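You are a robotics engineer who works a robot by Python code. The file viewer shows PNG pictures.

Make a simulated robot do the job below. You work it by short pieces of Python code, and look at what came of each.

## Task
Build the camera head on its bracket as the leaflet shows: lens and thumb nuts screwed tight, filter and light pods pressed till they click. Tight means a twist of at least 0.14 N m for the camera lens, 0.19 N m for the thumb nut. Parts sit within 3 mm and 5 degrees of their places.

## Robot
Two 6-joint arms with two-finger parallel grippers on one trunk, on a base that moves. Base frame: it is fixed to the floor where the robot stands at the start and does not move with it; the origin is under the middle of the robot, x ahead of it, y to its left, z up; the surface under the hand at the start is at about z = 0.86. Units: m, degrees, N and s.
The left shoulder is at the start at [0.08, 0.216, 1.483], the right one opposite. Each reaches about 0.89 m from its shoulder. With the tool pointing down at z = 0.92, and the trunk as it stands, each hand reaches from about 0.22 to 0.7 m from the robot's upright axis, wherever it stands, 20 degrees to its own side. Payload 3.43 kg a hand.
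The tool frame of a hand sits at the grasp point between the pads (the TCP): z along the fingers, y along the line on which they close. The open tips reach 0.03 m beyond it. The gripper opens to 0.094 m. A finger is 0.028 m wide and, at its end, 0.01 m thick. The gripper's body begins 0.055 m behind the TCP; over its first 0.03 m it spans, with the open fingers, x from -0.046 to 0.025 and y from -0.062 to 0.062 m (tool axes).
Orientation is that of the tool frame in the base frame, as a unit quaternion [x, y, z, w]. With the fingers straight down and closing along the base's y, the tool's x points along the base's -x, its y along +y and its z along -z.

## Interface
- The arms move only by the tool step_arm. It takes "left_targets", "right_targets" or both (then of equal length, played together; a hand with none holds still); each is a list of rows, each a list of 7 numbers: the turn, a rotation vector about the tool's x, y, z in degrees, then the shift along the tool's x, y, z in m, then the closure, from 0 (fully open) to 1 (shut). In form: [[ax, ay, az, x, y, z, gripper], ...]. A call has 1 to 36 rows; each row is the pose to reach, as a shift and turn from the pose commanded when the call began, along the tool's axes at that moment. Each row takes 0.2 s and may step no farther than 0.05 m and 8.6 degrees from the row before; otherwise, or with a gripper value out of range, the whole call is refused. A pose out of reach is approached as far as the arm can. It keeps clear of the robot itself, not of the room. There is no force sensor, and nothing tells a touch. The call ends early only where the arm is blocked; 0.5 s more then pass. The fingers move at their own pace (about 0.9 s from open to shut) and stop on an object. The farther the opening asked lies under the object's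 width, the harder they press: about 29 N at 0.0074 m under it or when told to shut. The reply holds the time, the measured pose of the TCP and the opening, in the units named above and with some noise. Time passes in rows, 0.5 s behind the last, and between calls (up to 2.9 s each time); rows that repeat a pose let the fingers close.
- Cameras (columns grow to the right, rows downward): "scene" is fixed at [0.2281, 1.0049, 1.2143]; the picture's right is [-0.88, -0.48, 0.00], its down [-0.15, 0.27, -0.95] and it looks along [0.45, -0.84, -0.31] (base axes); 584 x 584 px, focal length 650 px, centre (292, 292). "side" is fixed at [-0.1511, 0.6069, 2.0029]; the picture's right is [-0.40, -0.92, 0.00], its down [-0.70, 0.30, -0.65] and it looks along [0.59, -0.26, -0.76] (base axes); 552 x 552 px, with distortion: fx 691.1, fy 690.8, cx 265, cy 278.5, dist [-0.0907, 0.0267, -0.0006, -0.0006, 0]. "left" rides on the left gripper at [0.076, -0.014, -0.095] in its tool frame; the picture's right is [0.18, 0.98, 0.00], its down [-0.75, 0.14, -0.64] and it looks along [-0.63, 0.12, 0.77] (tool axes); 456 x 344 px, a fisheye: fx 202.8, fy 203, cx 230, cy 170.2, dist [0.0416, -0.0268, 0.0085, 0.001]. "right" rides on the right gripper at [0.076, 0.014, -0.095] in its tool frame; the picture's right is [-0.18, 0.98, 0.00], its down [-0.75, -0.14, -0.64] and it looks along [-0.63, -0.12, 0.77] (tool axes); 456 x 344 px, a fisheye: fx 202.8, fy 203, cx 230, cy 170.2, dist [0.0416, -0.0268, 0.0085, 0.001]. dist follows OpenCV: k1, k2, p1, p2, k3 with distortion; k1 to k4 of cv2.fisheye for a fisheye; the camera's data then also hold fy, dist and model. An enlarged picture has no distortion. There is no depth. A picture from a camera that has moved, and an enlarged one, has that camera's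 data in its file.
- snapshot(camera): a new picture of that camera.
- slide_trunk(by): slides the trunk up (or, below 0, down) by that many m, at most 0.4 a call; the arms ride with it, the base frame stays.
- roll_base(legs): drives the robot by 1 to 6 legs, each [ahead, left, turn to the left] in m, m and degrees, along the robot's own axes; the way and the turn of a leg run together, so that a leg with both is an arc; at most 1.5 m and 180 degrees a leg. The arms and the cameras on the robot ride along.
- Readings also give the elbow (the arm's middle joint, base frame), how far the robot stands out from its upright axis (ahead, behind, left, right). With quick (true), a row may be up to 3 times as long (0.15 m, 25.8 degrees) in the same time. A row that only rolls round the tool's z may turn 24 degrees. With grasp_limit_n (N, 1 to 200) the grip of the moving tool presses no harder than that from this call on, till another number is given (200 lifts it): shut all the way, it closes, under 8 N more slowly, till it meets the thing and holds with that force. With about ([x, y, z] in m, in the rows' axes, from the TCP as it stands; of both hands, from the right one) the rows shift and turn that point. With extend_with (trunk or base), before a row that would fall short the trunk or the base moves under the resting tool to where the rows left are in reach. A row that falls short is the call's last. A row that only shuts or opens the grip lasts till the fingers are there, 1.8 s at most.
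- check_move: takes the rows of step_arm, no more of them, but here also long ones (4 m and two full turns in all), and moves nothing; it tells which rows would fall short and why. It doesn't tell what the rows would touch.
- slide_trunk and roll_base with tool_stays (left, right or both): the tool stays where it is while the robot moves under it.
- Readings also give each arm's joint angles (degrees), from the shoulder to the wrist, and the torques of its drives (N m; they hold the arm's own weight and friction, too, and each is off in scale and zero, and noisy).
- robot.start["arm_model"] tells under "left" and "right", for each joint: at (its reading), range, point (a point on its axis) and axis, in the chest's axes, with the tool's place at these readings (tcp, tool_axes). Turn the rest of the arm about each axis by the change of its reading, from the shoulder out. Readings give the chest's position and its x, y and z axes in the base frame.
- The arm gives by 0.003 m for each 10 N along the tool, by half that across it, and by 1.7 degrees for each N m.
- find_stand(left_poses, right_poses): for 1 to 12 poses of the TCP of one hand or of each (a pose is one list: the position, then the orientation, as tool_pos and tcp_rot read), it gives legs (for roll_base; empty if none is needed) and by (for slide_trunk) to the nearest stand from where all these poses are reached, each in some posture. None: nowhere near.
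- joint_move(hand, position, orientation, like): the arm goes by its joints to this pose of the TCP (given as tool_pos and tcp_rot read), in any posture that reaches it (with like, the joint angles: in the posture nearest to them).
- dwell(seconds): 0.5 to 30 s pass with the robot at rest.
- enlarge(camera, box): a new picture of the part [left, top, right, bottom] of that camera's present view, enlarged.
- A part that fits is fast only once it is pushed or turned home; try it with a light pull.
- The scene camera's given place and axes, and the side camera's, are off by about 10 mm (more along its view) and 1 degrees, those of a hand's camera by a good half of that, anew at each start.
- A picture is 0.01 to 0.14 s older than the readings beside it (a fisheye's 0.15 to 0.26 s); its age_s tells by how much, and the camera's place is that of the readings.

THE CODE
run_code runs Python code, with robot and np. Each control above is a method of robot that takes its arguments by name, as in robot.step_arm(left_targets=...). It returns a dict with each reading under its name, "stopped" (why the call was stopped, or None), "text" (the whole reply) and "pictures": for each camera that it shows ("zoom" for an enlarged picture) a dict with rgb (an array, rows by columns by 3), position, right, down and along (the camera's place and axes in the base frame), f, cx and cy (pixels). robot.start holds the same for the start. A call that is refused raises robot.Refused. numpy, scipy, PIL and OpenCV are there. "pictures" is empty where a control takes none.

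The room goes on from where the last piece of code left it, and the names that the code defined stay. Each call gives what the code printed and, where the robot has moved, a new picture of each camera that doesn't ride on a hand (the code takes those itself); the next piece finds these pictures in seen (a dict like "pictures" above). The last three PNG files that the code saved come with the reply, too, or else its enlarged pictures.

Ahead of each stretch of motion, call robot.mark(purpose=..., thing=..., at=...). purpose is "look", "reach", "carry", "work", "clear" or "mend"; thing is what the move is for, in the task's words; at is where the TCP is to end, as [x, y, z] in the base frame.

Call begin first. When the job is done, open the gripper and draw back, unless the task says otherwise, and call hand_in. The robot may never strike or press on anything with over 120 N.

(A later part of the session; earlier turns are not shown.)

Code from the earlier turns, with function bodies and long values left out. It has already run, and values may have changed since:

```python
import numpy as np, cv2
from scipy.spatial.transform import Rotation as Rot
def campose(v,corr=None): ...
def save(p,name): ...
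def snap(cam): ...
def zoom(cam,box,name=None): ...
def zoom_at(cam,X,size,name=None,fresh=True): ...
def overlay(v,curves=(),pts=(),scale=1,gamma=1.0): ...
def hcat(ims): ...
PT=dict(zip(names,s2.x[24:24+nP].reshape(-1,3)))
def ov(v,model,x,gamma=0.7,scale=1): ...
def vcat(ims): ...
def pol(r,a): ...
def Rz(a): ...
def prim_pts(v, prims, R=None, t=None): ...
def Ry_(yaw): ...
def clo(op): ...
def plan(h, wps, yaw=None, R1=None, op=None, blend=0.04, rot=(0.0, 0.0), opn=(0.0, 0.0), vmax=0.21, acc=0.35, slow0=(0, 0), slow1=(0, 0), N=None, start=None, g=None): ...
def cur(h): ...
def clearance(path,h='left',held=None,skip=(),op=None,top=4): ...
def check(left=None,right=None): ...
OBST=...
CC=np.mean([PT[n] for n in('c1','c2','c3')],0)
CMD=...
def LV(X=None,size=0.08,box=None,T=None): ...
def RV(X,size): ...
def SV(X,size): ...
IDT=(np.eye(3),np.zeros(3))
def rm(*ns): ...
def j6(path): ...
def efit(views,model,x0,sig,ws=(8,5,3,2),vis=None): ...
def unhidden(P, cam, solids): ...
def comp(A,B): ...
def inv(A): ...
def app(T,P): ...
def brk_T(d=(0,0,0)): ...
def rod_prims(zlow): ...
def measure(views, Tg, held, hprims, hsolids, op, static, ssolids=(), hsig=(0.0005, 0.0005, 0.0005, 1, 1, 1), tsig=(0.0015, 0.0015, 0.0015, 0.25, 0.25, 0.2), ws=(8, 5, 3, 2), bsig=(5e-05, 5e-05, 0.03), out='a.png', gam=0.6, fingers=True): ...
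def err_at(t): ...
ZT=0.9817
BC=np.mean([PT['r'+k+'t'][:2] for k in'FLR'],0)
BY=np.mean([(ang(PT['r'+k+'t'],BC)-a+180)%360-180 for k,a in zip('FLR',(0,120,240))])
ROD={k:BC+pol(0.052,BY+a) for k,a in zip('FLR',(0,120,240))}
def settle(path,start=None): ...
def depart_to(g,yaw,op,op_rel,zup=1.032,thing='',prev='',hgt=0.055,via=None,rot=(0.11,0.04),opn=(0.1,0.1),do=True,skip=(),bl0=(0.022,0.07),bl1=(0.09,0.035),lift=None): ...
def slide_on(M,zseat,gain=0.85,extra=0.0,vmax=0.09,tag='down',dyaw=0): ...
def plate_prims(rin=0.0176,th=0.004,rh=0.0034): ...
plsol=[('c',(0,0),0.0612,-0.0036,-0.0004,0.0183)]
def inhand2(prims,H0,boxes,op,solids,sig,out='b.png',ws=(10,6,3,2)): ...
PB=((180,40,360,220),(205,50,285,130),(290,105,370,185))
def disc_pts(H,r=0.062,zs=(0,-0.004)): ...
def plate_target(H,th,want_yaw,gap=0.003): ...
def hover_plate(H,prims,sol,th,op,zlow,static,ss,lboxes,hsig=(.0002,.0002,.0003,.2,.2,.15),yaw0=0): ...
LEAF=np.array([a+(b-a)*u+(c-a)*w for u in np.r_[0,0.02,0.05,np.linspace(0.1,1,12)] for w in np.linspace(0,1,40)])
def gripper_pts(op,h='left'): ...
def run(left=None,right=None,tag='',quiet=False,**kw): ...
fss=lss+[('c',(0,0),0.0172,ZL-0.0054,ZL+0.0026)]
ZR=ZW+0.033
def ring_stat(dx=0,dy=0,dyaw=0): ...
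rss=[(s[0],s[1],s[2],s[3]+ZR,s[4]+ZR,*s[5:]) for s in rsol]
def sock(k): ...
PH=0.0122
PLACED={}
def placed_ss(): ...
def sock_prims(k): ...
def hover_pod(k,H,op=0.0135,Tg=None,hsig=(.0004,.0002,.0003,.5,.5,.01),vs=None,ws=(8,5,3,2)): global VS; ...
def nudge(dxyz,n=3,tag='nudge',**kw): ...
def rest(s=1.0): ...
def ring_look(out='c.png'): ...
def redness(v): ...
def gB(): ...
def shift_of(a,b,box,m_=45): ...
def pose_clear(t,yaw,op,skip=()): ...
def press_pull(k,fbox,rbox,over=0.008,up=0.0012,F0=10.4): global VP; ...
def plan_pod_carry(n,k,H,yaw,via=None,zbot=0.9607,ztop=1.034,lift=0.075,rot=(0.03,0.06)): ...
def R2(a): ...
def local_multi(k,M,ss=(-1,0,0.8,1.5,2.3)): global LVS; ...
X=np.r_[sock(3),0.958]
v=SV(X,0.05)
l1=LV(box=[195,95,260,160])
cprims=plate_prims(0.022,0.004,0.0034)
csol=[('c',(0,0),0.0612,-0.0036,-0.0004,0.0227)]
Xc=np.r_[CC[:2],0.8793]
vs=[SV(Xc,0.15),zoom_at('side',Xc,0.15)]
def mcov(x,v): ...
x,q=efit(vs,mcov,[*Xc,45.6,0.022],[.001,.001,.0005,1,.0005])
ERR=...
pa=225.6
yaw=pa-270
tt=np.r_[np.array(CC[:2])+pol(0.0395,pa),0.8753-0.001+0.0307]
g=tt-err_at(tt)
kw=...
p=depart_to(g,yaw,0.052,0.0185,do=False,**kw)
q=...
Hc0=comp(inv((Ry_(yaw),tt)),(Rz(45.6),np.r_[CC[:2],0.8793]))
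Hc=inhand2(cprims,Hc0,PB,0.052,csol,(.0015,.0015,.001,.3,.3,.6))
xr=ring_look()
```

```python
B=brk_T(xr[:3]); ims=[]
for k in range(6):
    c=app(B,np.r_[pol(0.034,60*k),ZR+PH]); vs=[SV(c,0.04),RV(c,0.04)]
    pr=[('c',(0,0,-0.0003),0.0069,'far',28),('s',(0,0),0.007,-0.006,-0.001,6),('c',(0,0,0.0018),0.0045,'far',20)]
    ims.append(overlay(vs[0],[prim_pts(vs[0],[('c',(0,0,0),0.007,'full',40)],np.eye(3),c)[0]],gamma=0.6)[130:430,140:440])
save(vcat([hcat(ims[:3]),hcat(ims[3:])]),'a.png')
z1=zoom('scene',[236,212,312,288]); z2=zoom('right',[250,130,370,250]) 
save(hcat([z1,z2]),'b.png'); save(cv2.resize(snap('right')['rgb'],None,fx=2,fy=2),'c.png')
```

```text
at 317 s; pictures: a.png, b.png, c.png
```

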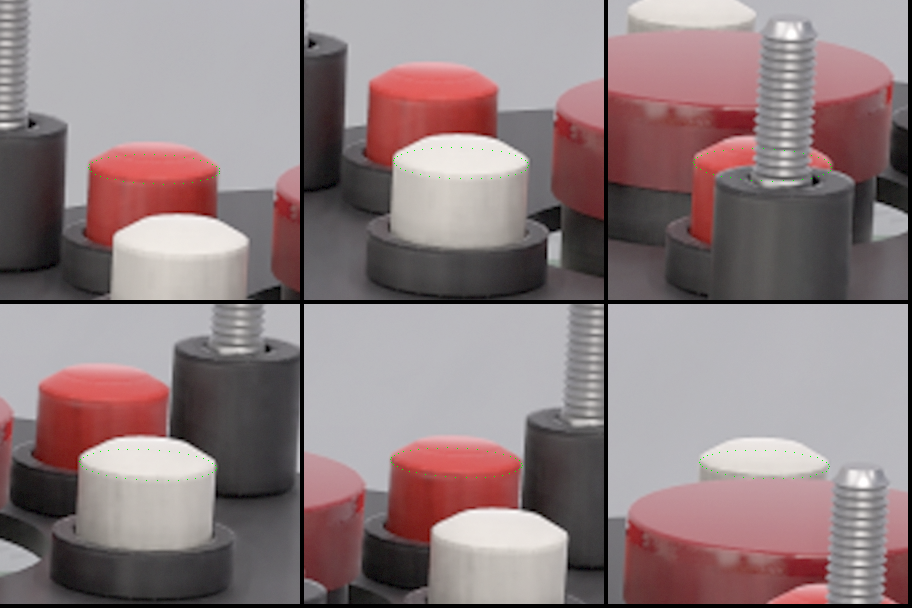

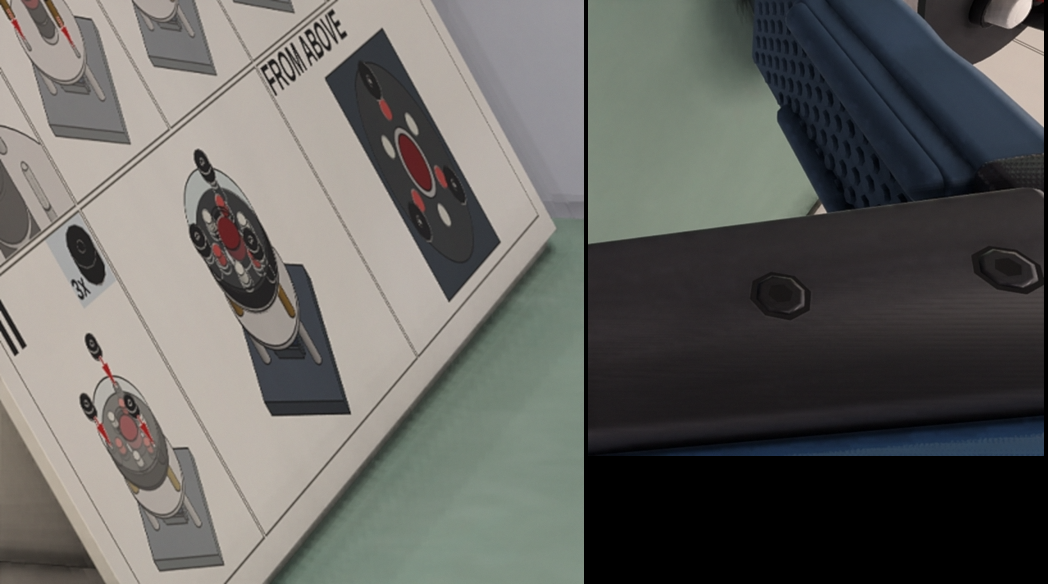

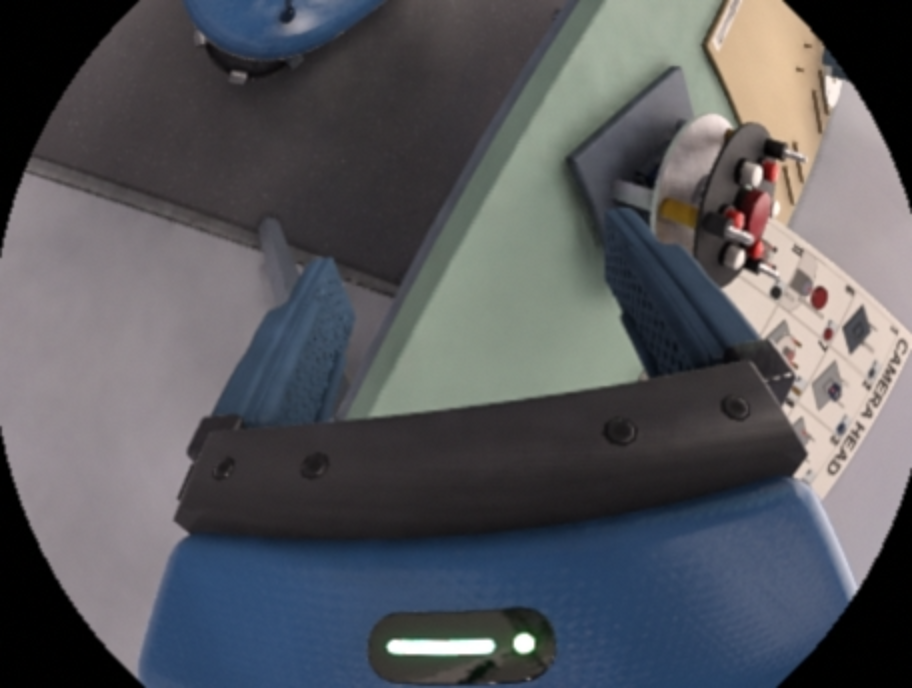

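```python
R,t,y,g_=cur('left'); dd=R@np.array([-0.0003,0,0])
run([(R,t+dd,y,clo(0.049)),(R,t+dd,y,1.0)],tag='close cover')
Hc=inhand2(cprims,Hc,PB,0.044,csol,(.0007,.0007,.0005,.3,.3,.6))
def cover_target(H,gap=0.003):
    y0=CMD['left']['yaw']; W0=Ry_(y0)@H[0]; cy=np.degrees(np.arctan2(W0[1,0],W0[0,0])); yaw=y0+(BY-cy)
    return yaw,np.r_[BC[:2],ZT+gap+0.004]-Ry_(yaw)@H[1]
yw,tt=cover_target(Hc); tc=tt-np.array([0.0006,-0.0005,0.0013]); print(yw,tt,tc)
rm('cover'); t0=CMD['left']['t']
path=settle(plan('left',[t0+[0,0,0.08],[0.60,0.17,1.03],[tc[0],tc[1],1.031],tc],yaw=yw,rot=(0.04,0.05),blend=[(0.055,0.08),(0.08,0.08),(0.03,0.01)],slow0=(0.008,0.04),slow1=(0.015,0.04)))
held=disc_pts(Hc)
print(len(path),clearance(path,held=held,op=0.045,top=8),check(path),j6(path))
print(min(np.linalg.norm((np.vstack([gripper_pts(0.045),held])@q[0].T+q[1])[:,None]-LEAF[None],axis=2).min() for q in path))
for q in path: print(q[1].round(4),round(q[2],1))
```

```text
[close cover] left t=317.7 n=2 cmd [0.7162 0.4535 0.9044] -44.4 read-cmd mm [-0.2 -0.9  1.6] deg [-0.11  0.04 -0.01] open 0.0434 q [14.5, 24.7, 0.0, 57.5, 0.2, -82.2, -56.1] tau [-0.77, 14.35, -0.55, 9.99, -0.09, 0.16, -0.08] trunk [-0.836, 0.004]
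in hand [ 0.21 39.28 26.38] [ 0.03 -0.   -0.43] 0.94 0.17 [182, 44, 62] sd [0.05 0.06 0.14 0.13 0.15 0.08]
-94.92186825181727 [ 0.54528458 -0.02416659  1.01507956] [ 0.54468458 -0.02366659  1.01377956]
21 [('held:bar2_19', np.float64(0.3), 0), ('held:bar2_20', np.float64(0.3), 0), ('held:bar2_18', np.float64(0.3), 0), ('held:bar2_16', np.float64(0.3), 0), ('held:bar2_17', np.float64(0.3), 0), ('held:bar2_15', np.float64(0.3), 0), ('held:bar2_14', np.float64(0.3), 0), ('held:bar2_12', np.float64(0.3), 0)] every row is in reach j4 min 58 j6 min -110.1 j7 -56..-45
0.10837680219885189
[0.7162 0.4535 0.9109] -44.4
[0.7162 0.4535 0.9239] -44.4
[0.715  0.4506 0.9497] -44.4
[0.7082 0.4341 0.9745] -45.1
[0.6951 0.402  0.9912] -47.6
[0.6797 0.3646 0.9987] -52.0
[0.6643 0.327  1.0048] -57.6
[0.6489 0.2893 1.0108] -63.2
[0.6335 0.2517 1.0169] -68.9
[0.6183 0.2138 1.0225] -74.5
[0.6042 0.1754 1.0266] -80.1
[0.5912 0.1365 1.0292] -85.8
[0.5792 0.0972 1.0304] -90.7
[0.5679 0.0577 1.0306] -93.7
[0.5571 0.0197 1.0308] -94.9
[ 0.5495 -0.0069  1.0303] -94.9
[ 0.5457 -0.0201  1.0267] -94.9
[ 0.5447 -0.0237  1.0203] -94.9
[ 0.5447 -0.0237  1.0156] -94.9
[ 0.5447 -0.0237  1.0141] -94.9
[ 0.5447 -0.0237  1.0138] -94.9
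at 318 s; pictures: scene, side, b.png
```

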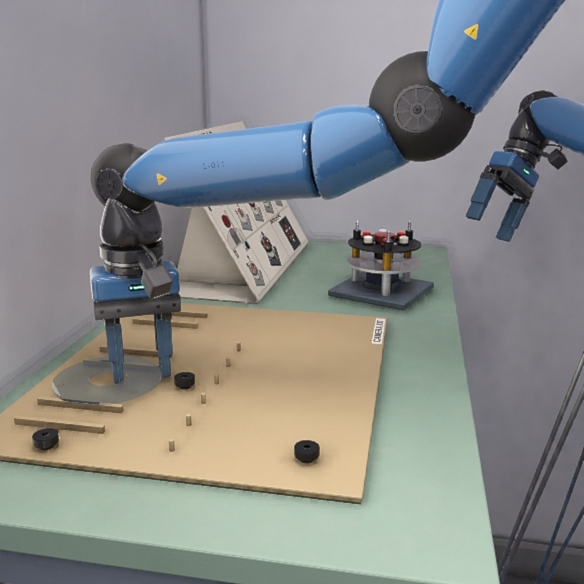

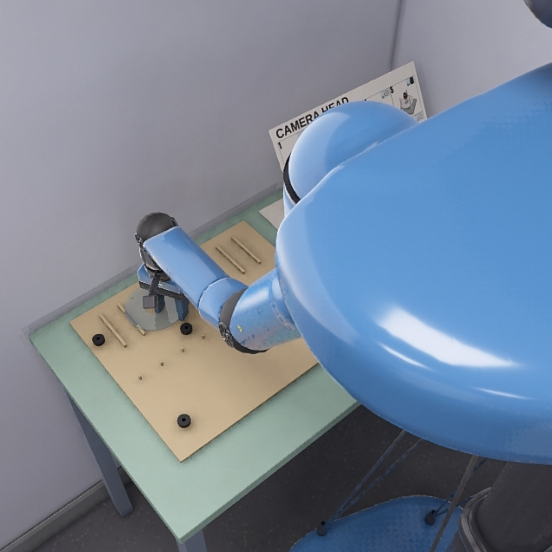

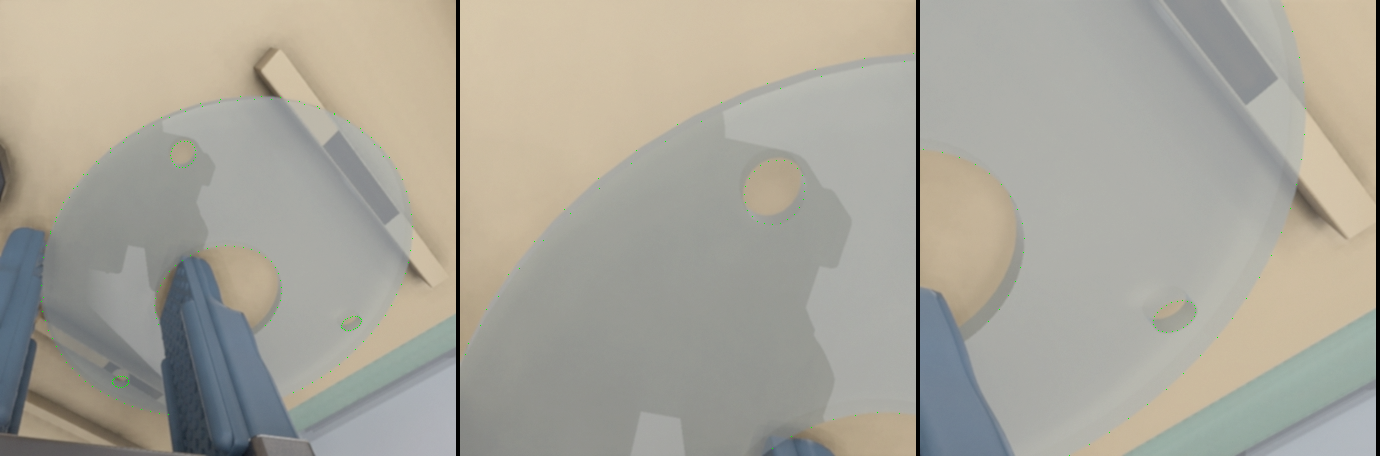

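```python
cl=clearance(path,held=held,op=0.045,top=6,skip=tuple(k for k in OBST if k.startswith('bar'))); print(cl)
robot.mark(purpose='carry',thing='clear cover',at=(tt-[0,0,ZT+0.003-0.9652]).tolist())
run(path,tag='carry cover'); rest(0.7)
RO=np.array(xr[:2]); EB=np.array([0.0006,-0.0005,0.0013])
def cover_hover(H,ws=(10,6,4,2),hsig=(.0002,.0002,.0003,.3,.3,.15)):
    global VS
    X=np.r_[BC[:2],0.975]; VS=vs=[SV(X,0.14),RV(X,0.14),RV(np.r_[ROD['R'][:2],0.98],0.05),LV(box=list(PB[0])),LV(box=list(PB[1])),LV(box=list(PB[2]))]
    st=rod_prims([ZR+0.015]*3)+ring_stat(*(Rz(-BY)[:2,:2]@RO),0)
    M=measure(vs,gB(),H,cprims,[],0.044,st,rss+fss+placed_ss(),hsig=hsig,ws=ws)
    for k,a in(('F',0),('L',120),('R',240)):
        print('   hole',k,((app(M['W'],np.r_[pol(0.052,a),-0.004])-app(M['B'],np.r_[pol(0.052,a),ZT]))*1000).round(2))
    return M
M=cover_hover(Hc)
```

```text
[('held:rodL', np.float64(1.6), 20), ('held:rodR', np.float64(1.7), 20), ('held:rodF', np.float64(1.8), 20), ('hand:nM', np.float64(8.1), 0), ('held:nM', np.float64(16.2), 0), ('held:slL', np.float64(18.1), 20)]
[carry cover] left t=322.1 n=21 cmd [ 0.5447 -0.0237  1.0138] -94.9 read-cmd mm [ 0.6 -1.3  1. ] deg [-0.08  0.08 -0.18] open 0.0434 q [-47.4, 22.7, 0.0, 80.4, 0.0, -103.0, -44.7] tau [-0.46, 15.15, -0.39, 10.54, -0.11, 0.13, -0.09] trunk [-0.836, 0.004]
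rest: read-cmd [ 0.8 -1.4  1.3] tau [-0.69, 14.56, -0.54, 10.53, -0.12, 0.07, -0.06] open 0.0434
fit 0.81 0.4 [575, 488, 327, 486, 158, 117] | tool-cmd mm [ 0.16 -0.96  1.43] deg [ 0.11 -0.04 -0.16] sd [0.08 0.08 0.11] | right [ 0.22  0.37 -0.1 ] | bracket [0.   0.01] -0.01
   held in tool [ 0.16 39.35 26.46] d [ 0.07  0.07 -0.05] | world [584.07 -27.9  988.77] tilt [ 0.16 -0.05] yaw -4.41
   hole F [-0.37 -0.66  3.1 ]
   hole L [-0.29 -0.53  3.18]
   hole R [-0.44 -0.52  2.92]
at 323 s; pictures: scene, side, a.png
```

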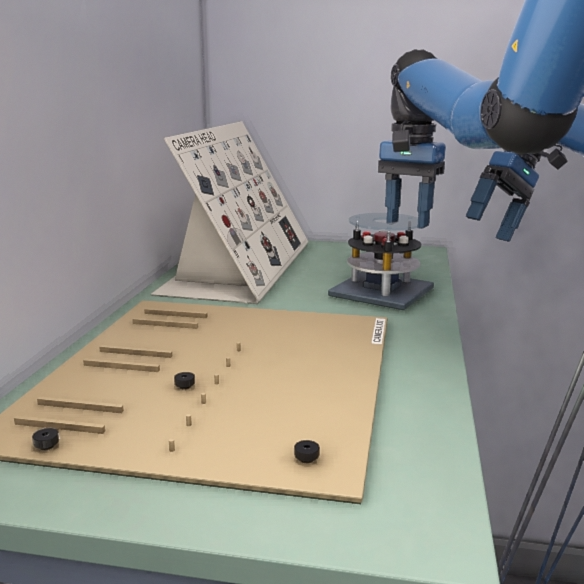

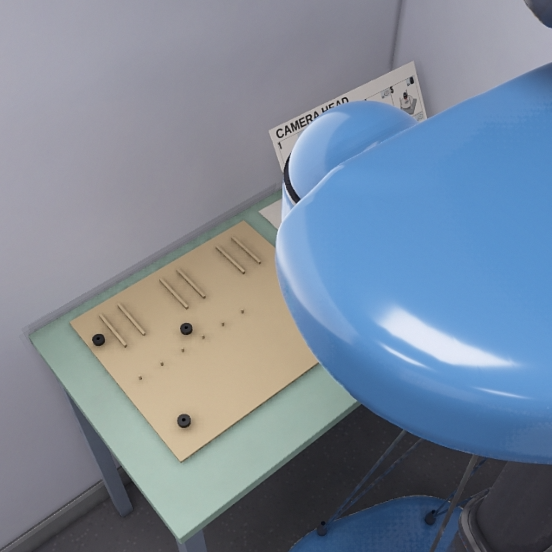

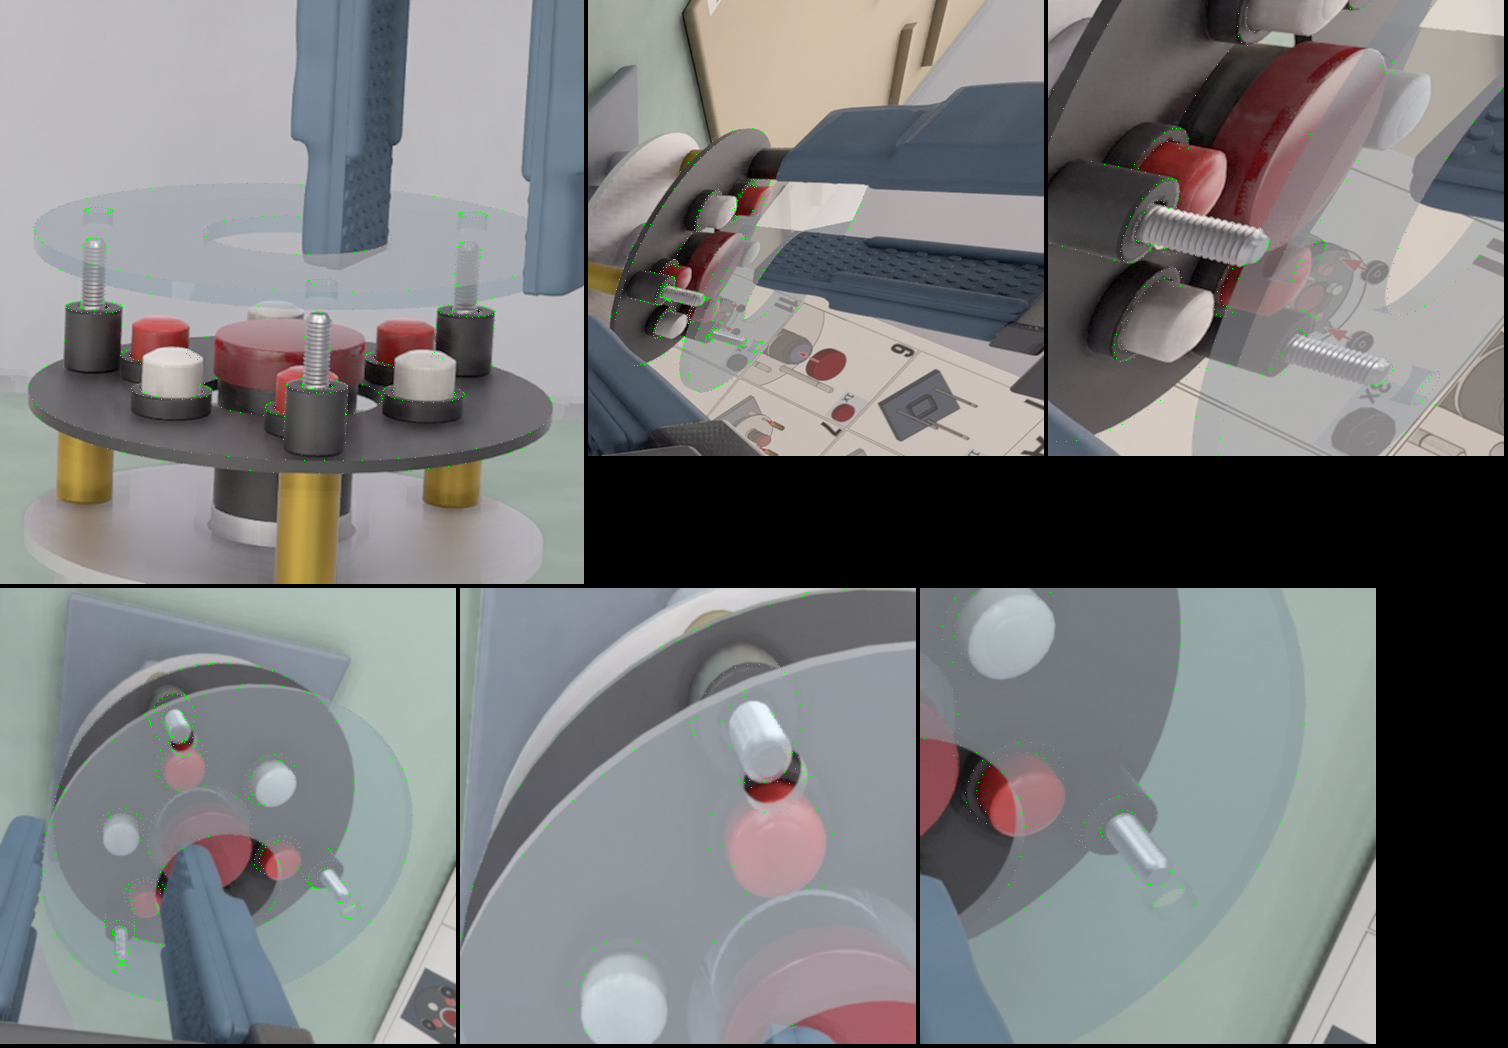

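```python
R,t,y,g_=cur('left'); dxy=np.array([0.0003,0.00045,0]); D=0.0191
path=[(R,t+dxy*a+[0,0,-dz],y,g_) for a,dz in[(0.6,0.0002),(1,0.0012),(1,0.003),(1,0.0052),(1,0.008),(1,0.0115),(1,0.015),(1,0.0175),(1,0.0187),(1,D)]]
r=run(path,tag='cover down'); print('F',round((10.5-r['left_joint torques'][3])/0.315,1))
M2=cover_hover(M['H'],hsig=(.0003,.0003,.0005,.6,.6,.2))
```

```text
[cover down] left t=325.3 n=10 cmd [ 0.545  -0.0232  0.9947] -94.9 read-cmd mm [-0.4 -1.3  2.4] deg [-0.08  0.08 -0.18] open 0.0434 q [-47.4, 22.6, 0.0, 77.4, 0.0, -99.9, -44.7] tau [-0.65, 15.04, -0.53, 10.21, 0.05, 0.31, -0.16] trunk [-0.836, 0.004]
F 0.9
fit 0.84 0.41 [551, 412, 273, 496, 127, 129] | tool-cmd mm [ 0.29 -1.39  2.75] deg [-0.11 -0.18 -0.07] sd [0.06 0.08 0.12] | right [ 0.25  0.26 -0.13] | bracket [0.   0.03] -0.01
   held in tool [ 0.21 39.39 26.6 ] d [0.15 0.12 0.01] | world [584.62 -27.88 970.95] tilt [ 0.08 -0.05] yaw -4.33
   hole F [  0.17  -0.59 -14.71]
   hole L [  0.19  -0.57 -14.71]
   hole R [  0.16  -0.56 -14.84]
at 325 s; pictures: scene, side, a.png
```

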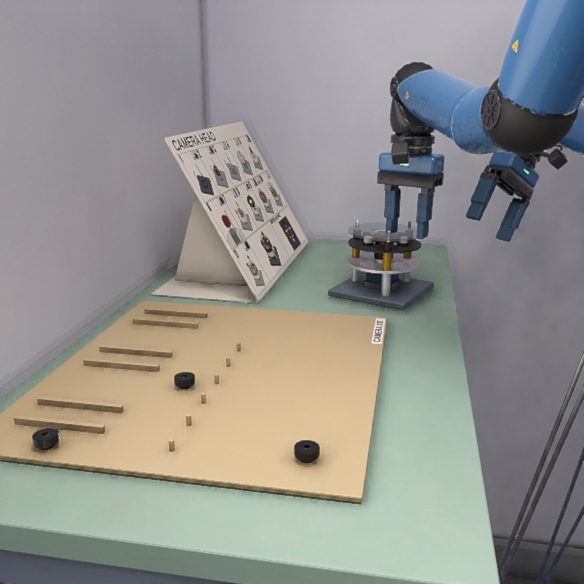

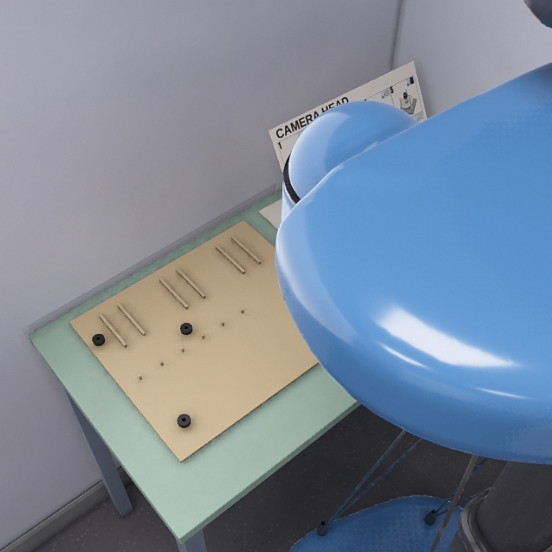

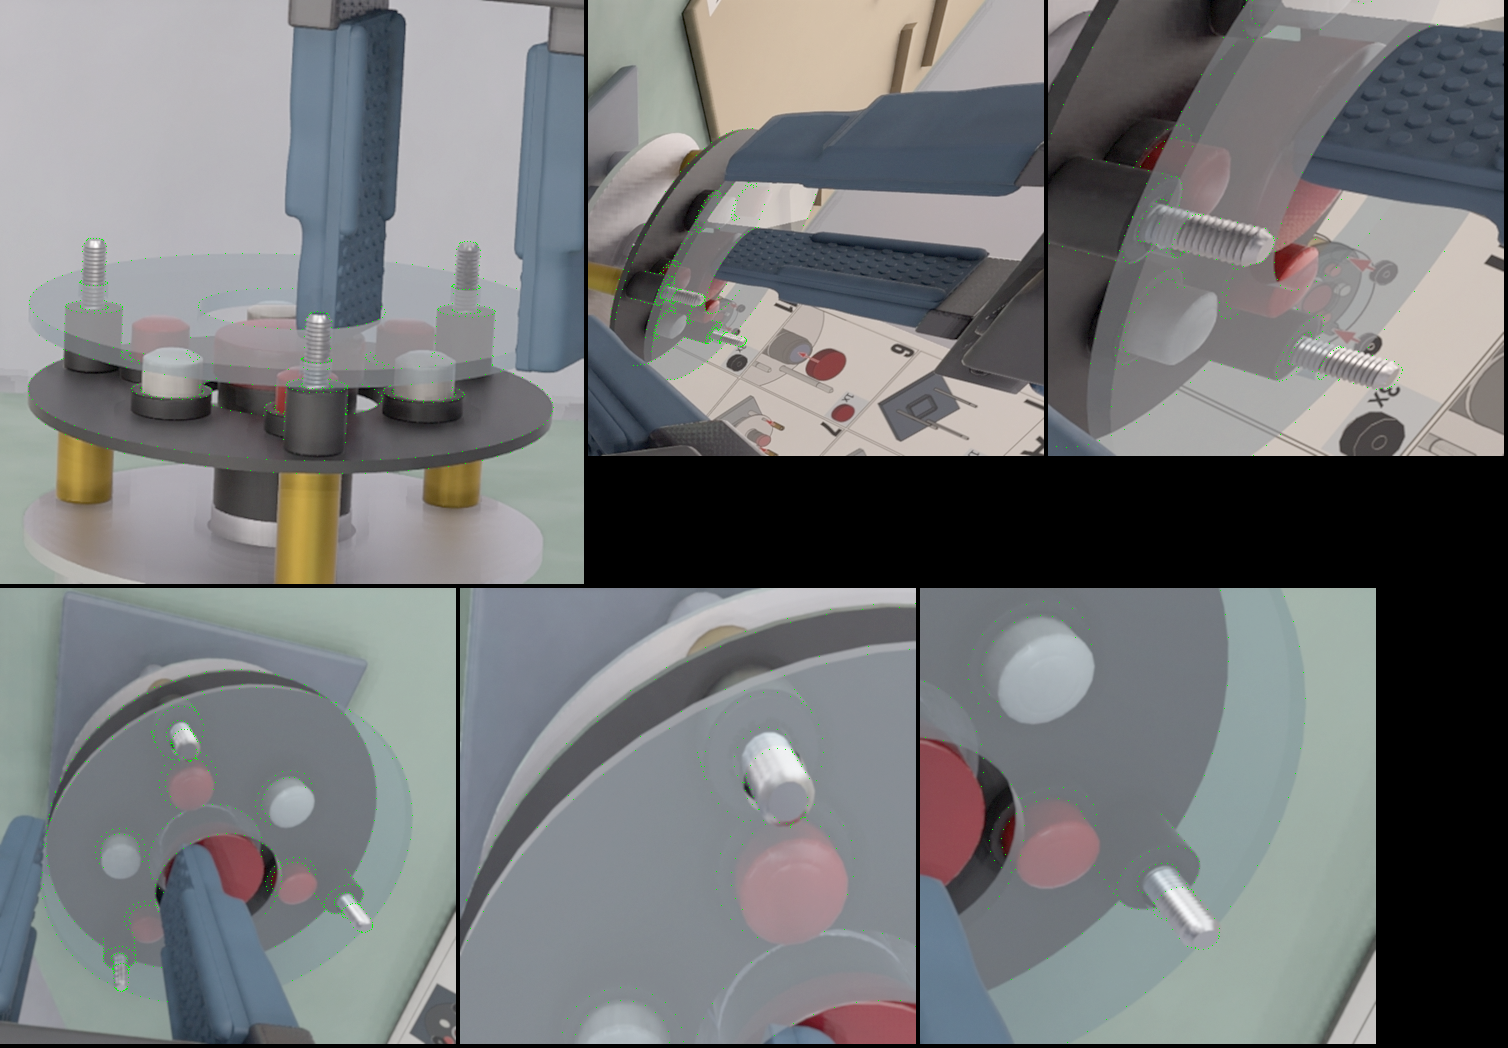

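```python
r=nudge([0,0.0002,-0.0015],n=2,tag='seat cover'); print('F',round((10.5-r['left_joint torques'][3])/0.315,1))
ims=[]; NV={}
for n in('nM','nL','nN'):
    X=np.r_[PT[n][:2],0.876]; NV[n]=[SV(X,0.045),zoom_at('side',X,0.045)]; ims.append(vcat([overlay(v,gamma=0.45)[60:500,60:500] for v in NV[n]]))
save(hcat(ims),'b.png')
save(overlay(SV(np.r_[BC[:2],0.965],0.14),gamma=0.6),'c.png')
```

```text
[seat cover] left t=325.9 n=2 cmd [ 0.545  -0.023   0.9932] -94.9 read-cmd mm [ 0.9 -2.4  3. ] deg [ 0.08 -0.08 -0.18] open 0.0434 q [-47.4, 22.7, 0.0, 77.0, -0.1, -99.7, -44.7] tau [-1.2, 13.82, -0.6, 9.36, -0.1, 0.53, -0.06] trunk [-0.836, 0.004]
F 3.6
at 326 s; pictures: scene, side, b.png, c.png
```

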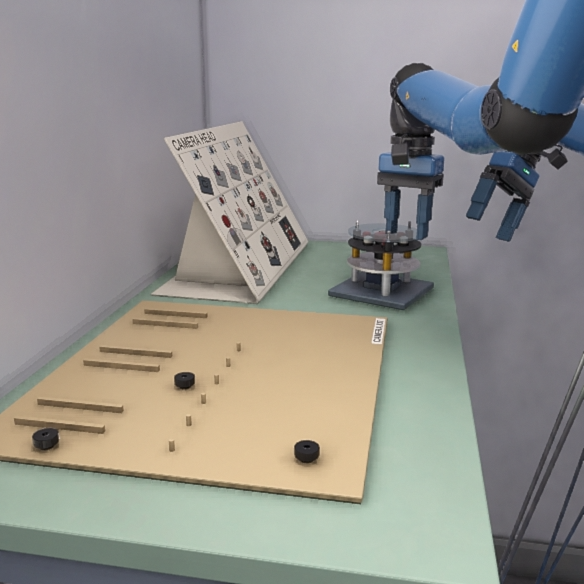

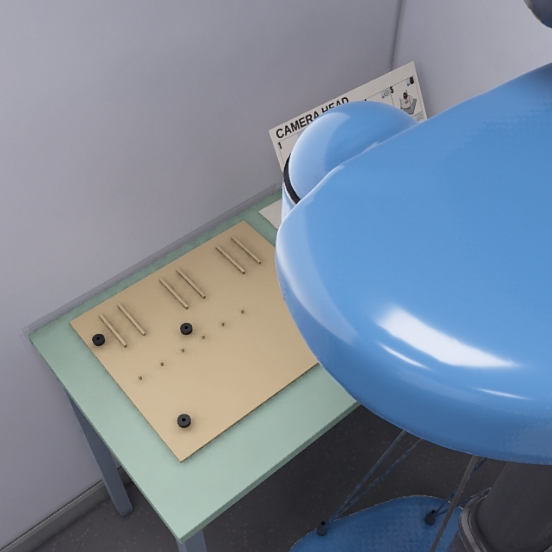

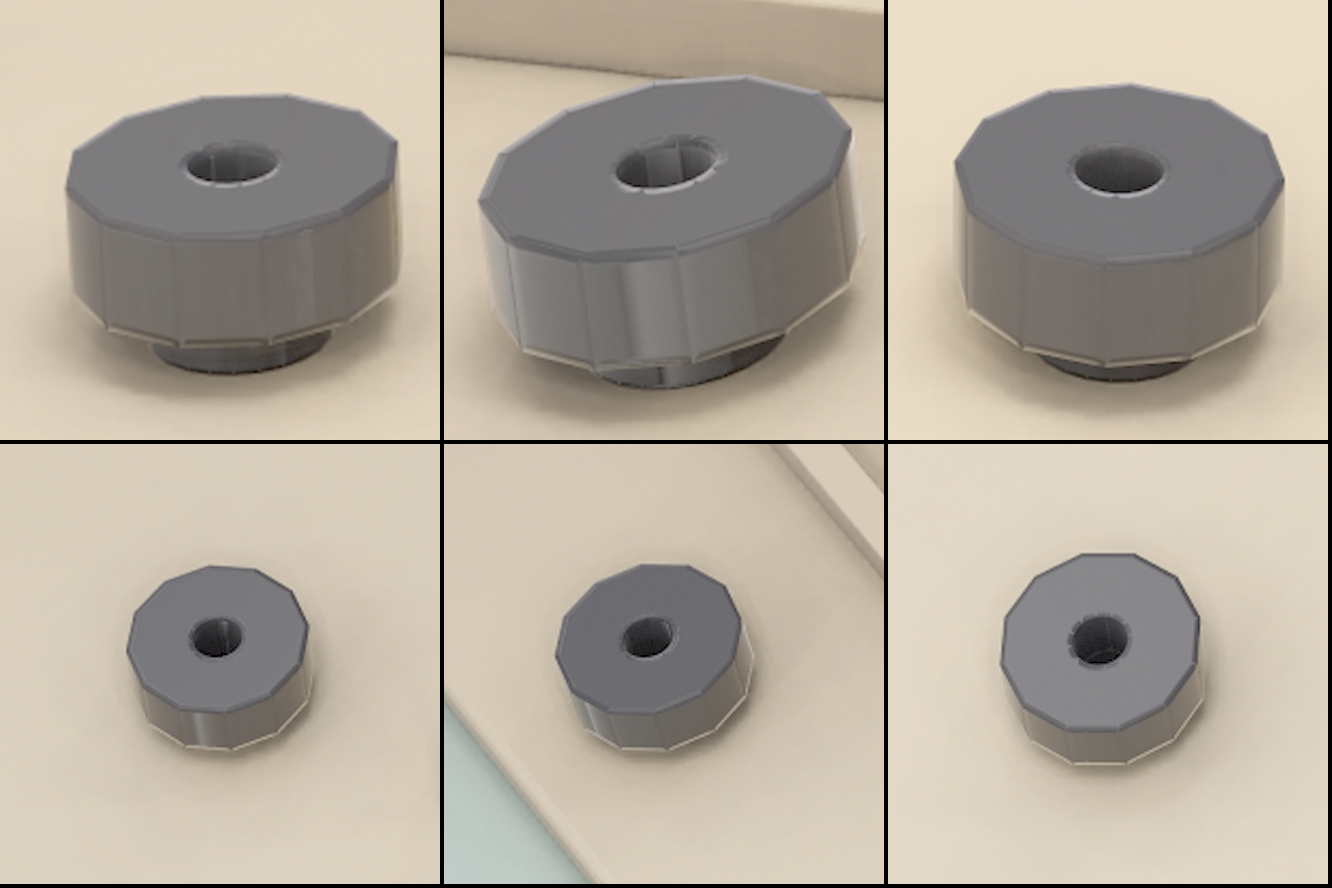

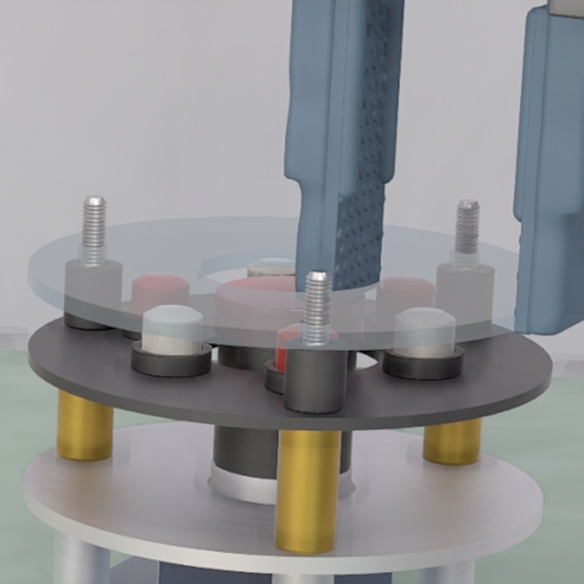

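```python
def nut_prims(v,R,t,rv=0.0128,h=0.009,ht=0.0142,rc=0.007,rh=0.0033,collar=True):
    # origin: top centre; vertices at 0,30,.. deg
    cp=(campose(v)[1]-np.asarray(t))@R; pr=[('c',(0,0,0),rh,'full',20)]
    for i in range(12):
        a,b=pol(rv,30*i),pol(rv,30*i+30); nrm=pol(1,30*i+15); facing=(cp[:2]-(a+b)/2)@nrm>0
        if facing: pr.append(('l',(*a,-h+0.0002),(*b,-h+0.0002),5))
        else: pr.append(('l',(*a,-0.0002),(*b,-0.0002),5))
        f0=(cp[:2]-a)@pol(1,30*i-15)>0
        if f0!=facing: pr.append(('l',(*a,-h),(*a,0),8))
    if collar: pr+=[('c',(0,0,-ht),rc,(-60,60),24)]
    return pr
NUT={}; ims=[]
for n in('nM','nL','nN'):
    best=None
    for ph in range(0,30,6):
        def mk(x0):
            prs={}
            def m(x,v):
                return prim_pts(v,nut_prims_fixed(v,x0,x),Rz(x[3]),x[:3])
            return m
        def nut_prims_fixed(v,x0,x):
            base=nut_prims(v,Rz(x0[3]),x0[:3],collar=v['cam']=='scene'); out=[]
            for p in base:
                if p[0]=='l':
                    f=lambda q:(q[0]*x[4]/0.0128,q[1]*x[4]/0.0128,q[2]*x[5]/0.009); out.append(('l',f(p[1]),f(p[2]),p[3]))
                else: out.append(p)
            return out
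        x0=np.array([*PT[n],ph,0.0128,0.009]); m=mk(x0)
        x,q=efit(NV[n],m,x0,[.0005,.0005,.0004,4,.0004,.0005],ws=(8,5,3,2))
        if best is None or q['inl']>best[1]['inl']: best=(x,q,m)
    x,q,m=best; NUT[n]=x; print(n,(x[:3]*1000).round(2),'phase',round(x[3]%30,1),'rv,h',(x[4:]*1000).round(2),q['inl'],q['med'])
    ims.append(vcat([ov(v,m,x,gamma=0.5)[60:500,60:500] for v in NV[n]]))
save(hcat(ims),'b.png')
```

```text
nM [662.57 440.17 881.53] phase 16.3 rv,h [12.45  9.07] 0.74 0.45
nL [705.81 610.42 881.63] phase 20.6 rv,h [12.5   9.46] 0.86 0.35
nN [467.7  511.79 881.52] phase 21.6 rv,h [12.51  9.36] 0.86 0.23
at 326 s; pictures: b.png
```

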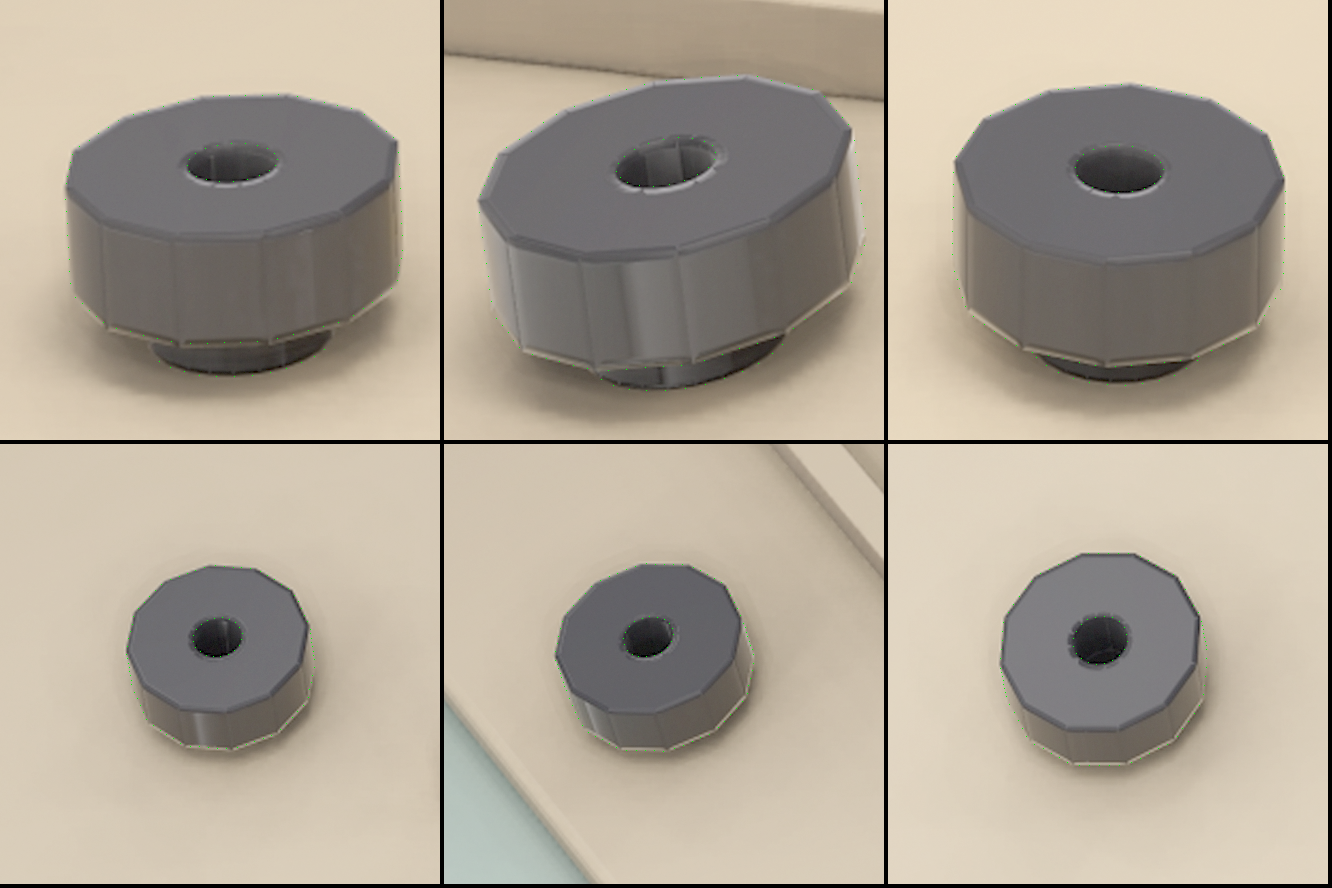

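```python
OBST['coverset']=(*BC[:2],0.062,0.9692)
ERR[0]=(np.array([0.5467,-0.0233,0.9967]),np.array([0.0004,-0.0009,0.0017])); ERR[2]=(np.array([0.716,0.4537,0.9044]),np.array([-0.0002,-0.0005,0.0007]))
def nut_pick(n,yaw):
    tt=np.r_[NUT[n][:2],0.8815+0.021]; return tt-err_at(tt),tt
for n in('nM','nL','nN'):
    ph=(NUT[n][3]+15)%30
    print(n,[(round(y,1),pose_clear(nut_pick(n,y)[1],y,0.034,(n,))) for y in ph+np.arange(-90,91,30)])
yaw=1.3; g,tt=nut_pick('nM',yaw)
kw=dict(thing='thumb nut',prev='clear cover',skip=('coverset','lens'),bl0=(0.018,0.06),via=[0.565,0.08,1.03],zup=1.034,rot=(0.07,0.04),opn=(0.1,0.1))
p=depart_to(g,yaw,0.034,0.052,do=False,**kw)
print(clearance(p,skip=('coverset','lens','p3','so3','ringpl'),top=8),check(p))
for q in p: print(q[1].round(4),round(q[2],1),round(0.094*(1-q[3]),4))
```

```text
nM [(np.float64(-88.7), (np.float64(7.7), 'pegb1')), (np.float64(-58.7), (np.float64(7.1), 'pegb1')), (np.float64(-28.7), (np.float64(5.7), 'pegb1')), (np.float64(1.3), (9, '')), (np.float64(31.3), (9, '')), (np.float64(61.3), (9, '')), (np.float64(91.3), (np.float64(7.7), 'pegb1'))]
nL [(np.float64(-84.4), (9, '')), (np.float64(-54.4), (9, '')), (np.float64(-24.4), (np.float64(1.9), 'bar0_13')), (np.float64(5.6), (np.float64(2.4), 'bar0_10')), (np.float64(35.6), (np.float64(1.8), 'bar0_13')), (np.float64(65.6), (np.float64(3.2), 'bar0_9')), (np.float64(95.6), (9, ''))]
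nN [(np.float64(-83.4), (9, '')), (np.float64(-53.4), (9, '')), (np.float64(-23.4), (9, '')), (np.float64(6.6), (9, '')), (np.float64(36.6), (9, '')), (np.float64(66.6), (9, '')), (np.float64(96.6), (9, ''))]
23 [('hand:nM', np.float64(3.9), 19), ('hand:p2', np.float64(8.0), 0), ('hand:p4', np.float64(9.5), 0), ('hand:so2', np.float64(11.4), 0), ('hand:pegb1', np.float64(11.9), 20)] j4 min 71 j6 min -109.2 j7 -51..-7
[('hand:nM', np.float64(3.9), 19), ('hand:p2', np.float64(7.9), 0), ('hand:p4', np.float64(9.5), 0), ('hand:so2', np.float64(11.8), 0), ('hand:pegb1', np.float64(11.9), 20), ('hand:so4', np.float64(13.1), 0), ('hand:p1', np.float64(19.7), 0), ('hand:p5', np.float64(20.3), 0)] every row is in reach
[ 0.545  -0.023   1.0016] -94.9 0.052
[ 0.5451 -0.0224  1.0196] -94.9 0.052
[ 0.5481 -0.0068  1.0299] -94.9 0.052
[0.5543 0.025  1.0321] -94.8 0.052
[0.5625 0.0645 1.0295] -91.8 0.0518
[0.5713 0.1019 1.0247] -84.9 0.0507
[0.5785 0.1298 1.0199] -77.2 0.0493
[0.5854 0.1551 1.0148] -69.5 0.0476
[0.5922 0.1804 1.0096] -61.8 0.0458
[0.5991 0.2057 1.0045] -54.1 0.0438
[0.6059 0.2311 0.9993] -46.3 0.0417
[0.6128 0.2564 0.9942] -38.6 0.0398
[0.6197 0.2817 0.9891] -30.9 0.0379
[0.6265 0.307  0.9839] -23.2 0.0364
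[0.6334 0.3323 0.9788] -15.5 0.0351
[0.6411 0.3608 0.973 ] -7.8 0.0342
[0.6511 0.3976 0.9626] -1.3 0.034
[0.6594 0.4284 0.9458] 1.2 0.034
[0.6627 0.4405 0.9245] 1.3 0.034
[0.6628 0.4407 0.9098] 1.3 0.034
[0.6628 0.4407 0.904 ] 1.3 0.034
[0.6628 0.4407 0.9022] 1.3 0.034
[0.6628 0.4407 0.9018] 1.3 0.034
at 326 s; pictures: scene, side
```

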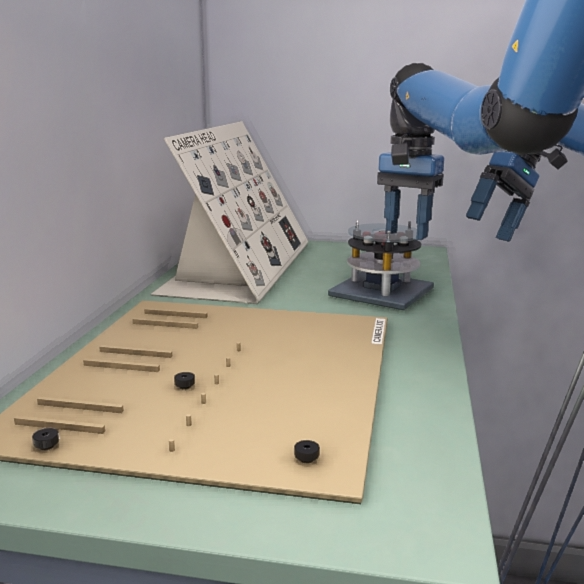

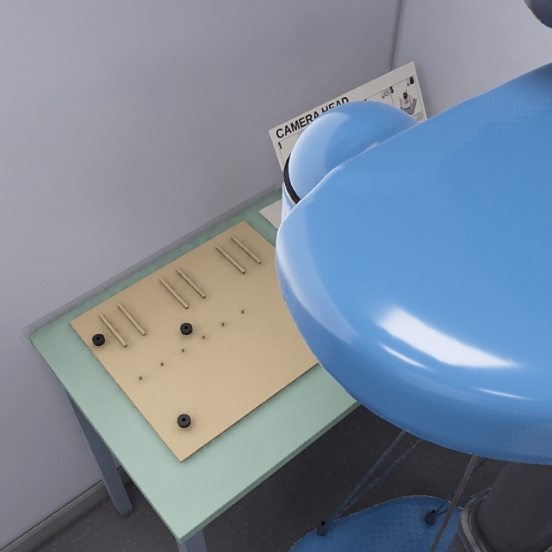

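```python
depart_to(g,yaw,0.034,0.052,**kw); rest(0.5)
nsol=[('c',(0,0),0.0116,-0.0088,-0.0004,0.0036),('c',(0,0),0.0064,-0.0138,-0.0088)]
def nprims(v,R,t): return nut_prims(v,R,t,rv=0.0125,h=0.0092)
def nut_inhand(H0,op,sig=(.001,.001,.0003,.3,.3,3),ws=(10,6,3,2),out='b.png'):
    vs=[LV(box=[180,85,280,185],T=IDT)]; pr=nprims(vs[0],*H0)
    Hf=lambda x:(Rot.from_rotvec(np.radians(x[3:6])).as_matrix()@H0[0],H0[1]+x[:3])
    m=lambda x,v:prim_pts(v,pr,*Hf(x))
    vis=lambda x,v:unhidden(m(x,v)[0],campose(v)[1],[('g',IDT,op)]+[(s[0],Hf(x),*s[1:]) for s in nsol[:1]])
    x,q=efit(vs,m,np.zeros(6),sig,ws=ws,vis=vis); H=Hf(x)
    ph=np.degrees(np.arctan2(H[0][1,0],H[0][0,0]))
    print('nut in hand',(H[1]*1000).round(2),'d',x[3:].round(2),'flat off',round((ph%30)-15,1),q['inl'],q['med'],q['n'])
    save(overlay(vs[0],[m(x,vs[0])[0][vs[0]['_vis']]],gamma=0.55,scale=2),out); return H
Hn=nut_inhand(comp(inv((Ry_(yaw),tt)),(Rz(NUT['nM'][3]),np.r_[NUT['nM'][:2],0.8815])),0.034)
def cover_look(out='c.png'):
    X=np.r_[BC[:2],0.965]; vs=[SV(X,0.14),RV(X,0.15)]
    m=lambda x,v:prim_pts(v,cprims,Rot.from_rotvec(np.radians([x[3],x[4],0])).as_matrix()@Rz(BY+x[5]),np.r_[BC[:2],0.9692]+x[:3])
    x,q=efit(vs,m,np.zeros(6),[.0006,.0006,.0008,.5,.5,.5],ws=(6,4,2)); print('cover',(x*[1000,1000,1000,1,1,1]).round(2),q['inl'])
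    save(hcat([ov(v,m,x,gamma=0.55) for v in vs]),out); return x
xc=cover_look()
```

```text
23 [('hand:nM', np.float64(3.9), 19), ('hand:p2', np.float64(8.0), 0), ('hand:p4', np.float64(9.5), 0), ('hand:so2', np.float64(11.4), 0), ('hand:pegb1', np.float64(11.9), 20)] j4 min 71 j6 min -109.2 j7 -51..-7
[to thumb nut] left t=332.2 n=23 cmd [0.6628 0.4407 0.9018] 1.3 read-cmd mm [-0.1 -1.8  0.9] deg [ 0.   -0.23 -0.38] open 0.0345 q [14.1, 14.1, 0.0, 72.9, 0.2, -86.8, -10.1] tau [-0.2, 12.32, -0.68, 10.03, -0.06, 0.17, -0.09] trunk [-0.836, 0.004]
rest: read-cmd [ 0.  -1.6  1. ] tau [-0.69, 12.06, -0.64, 10.22, -0.09, 0.04, -0.08] open 0.0345
nut in hand [ 0.17  0.02 21.11] d [ 0.01  0.07 -1.17] flat off -1.2 0.89 0.25 [92]
cover [ 0.4  -0.74  0.22  0.5  -0.29 -0.19] 0.87
at 333 s; pictures: scene, side, b.png, c.png
```

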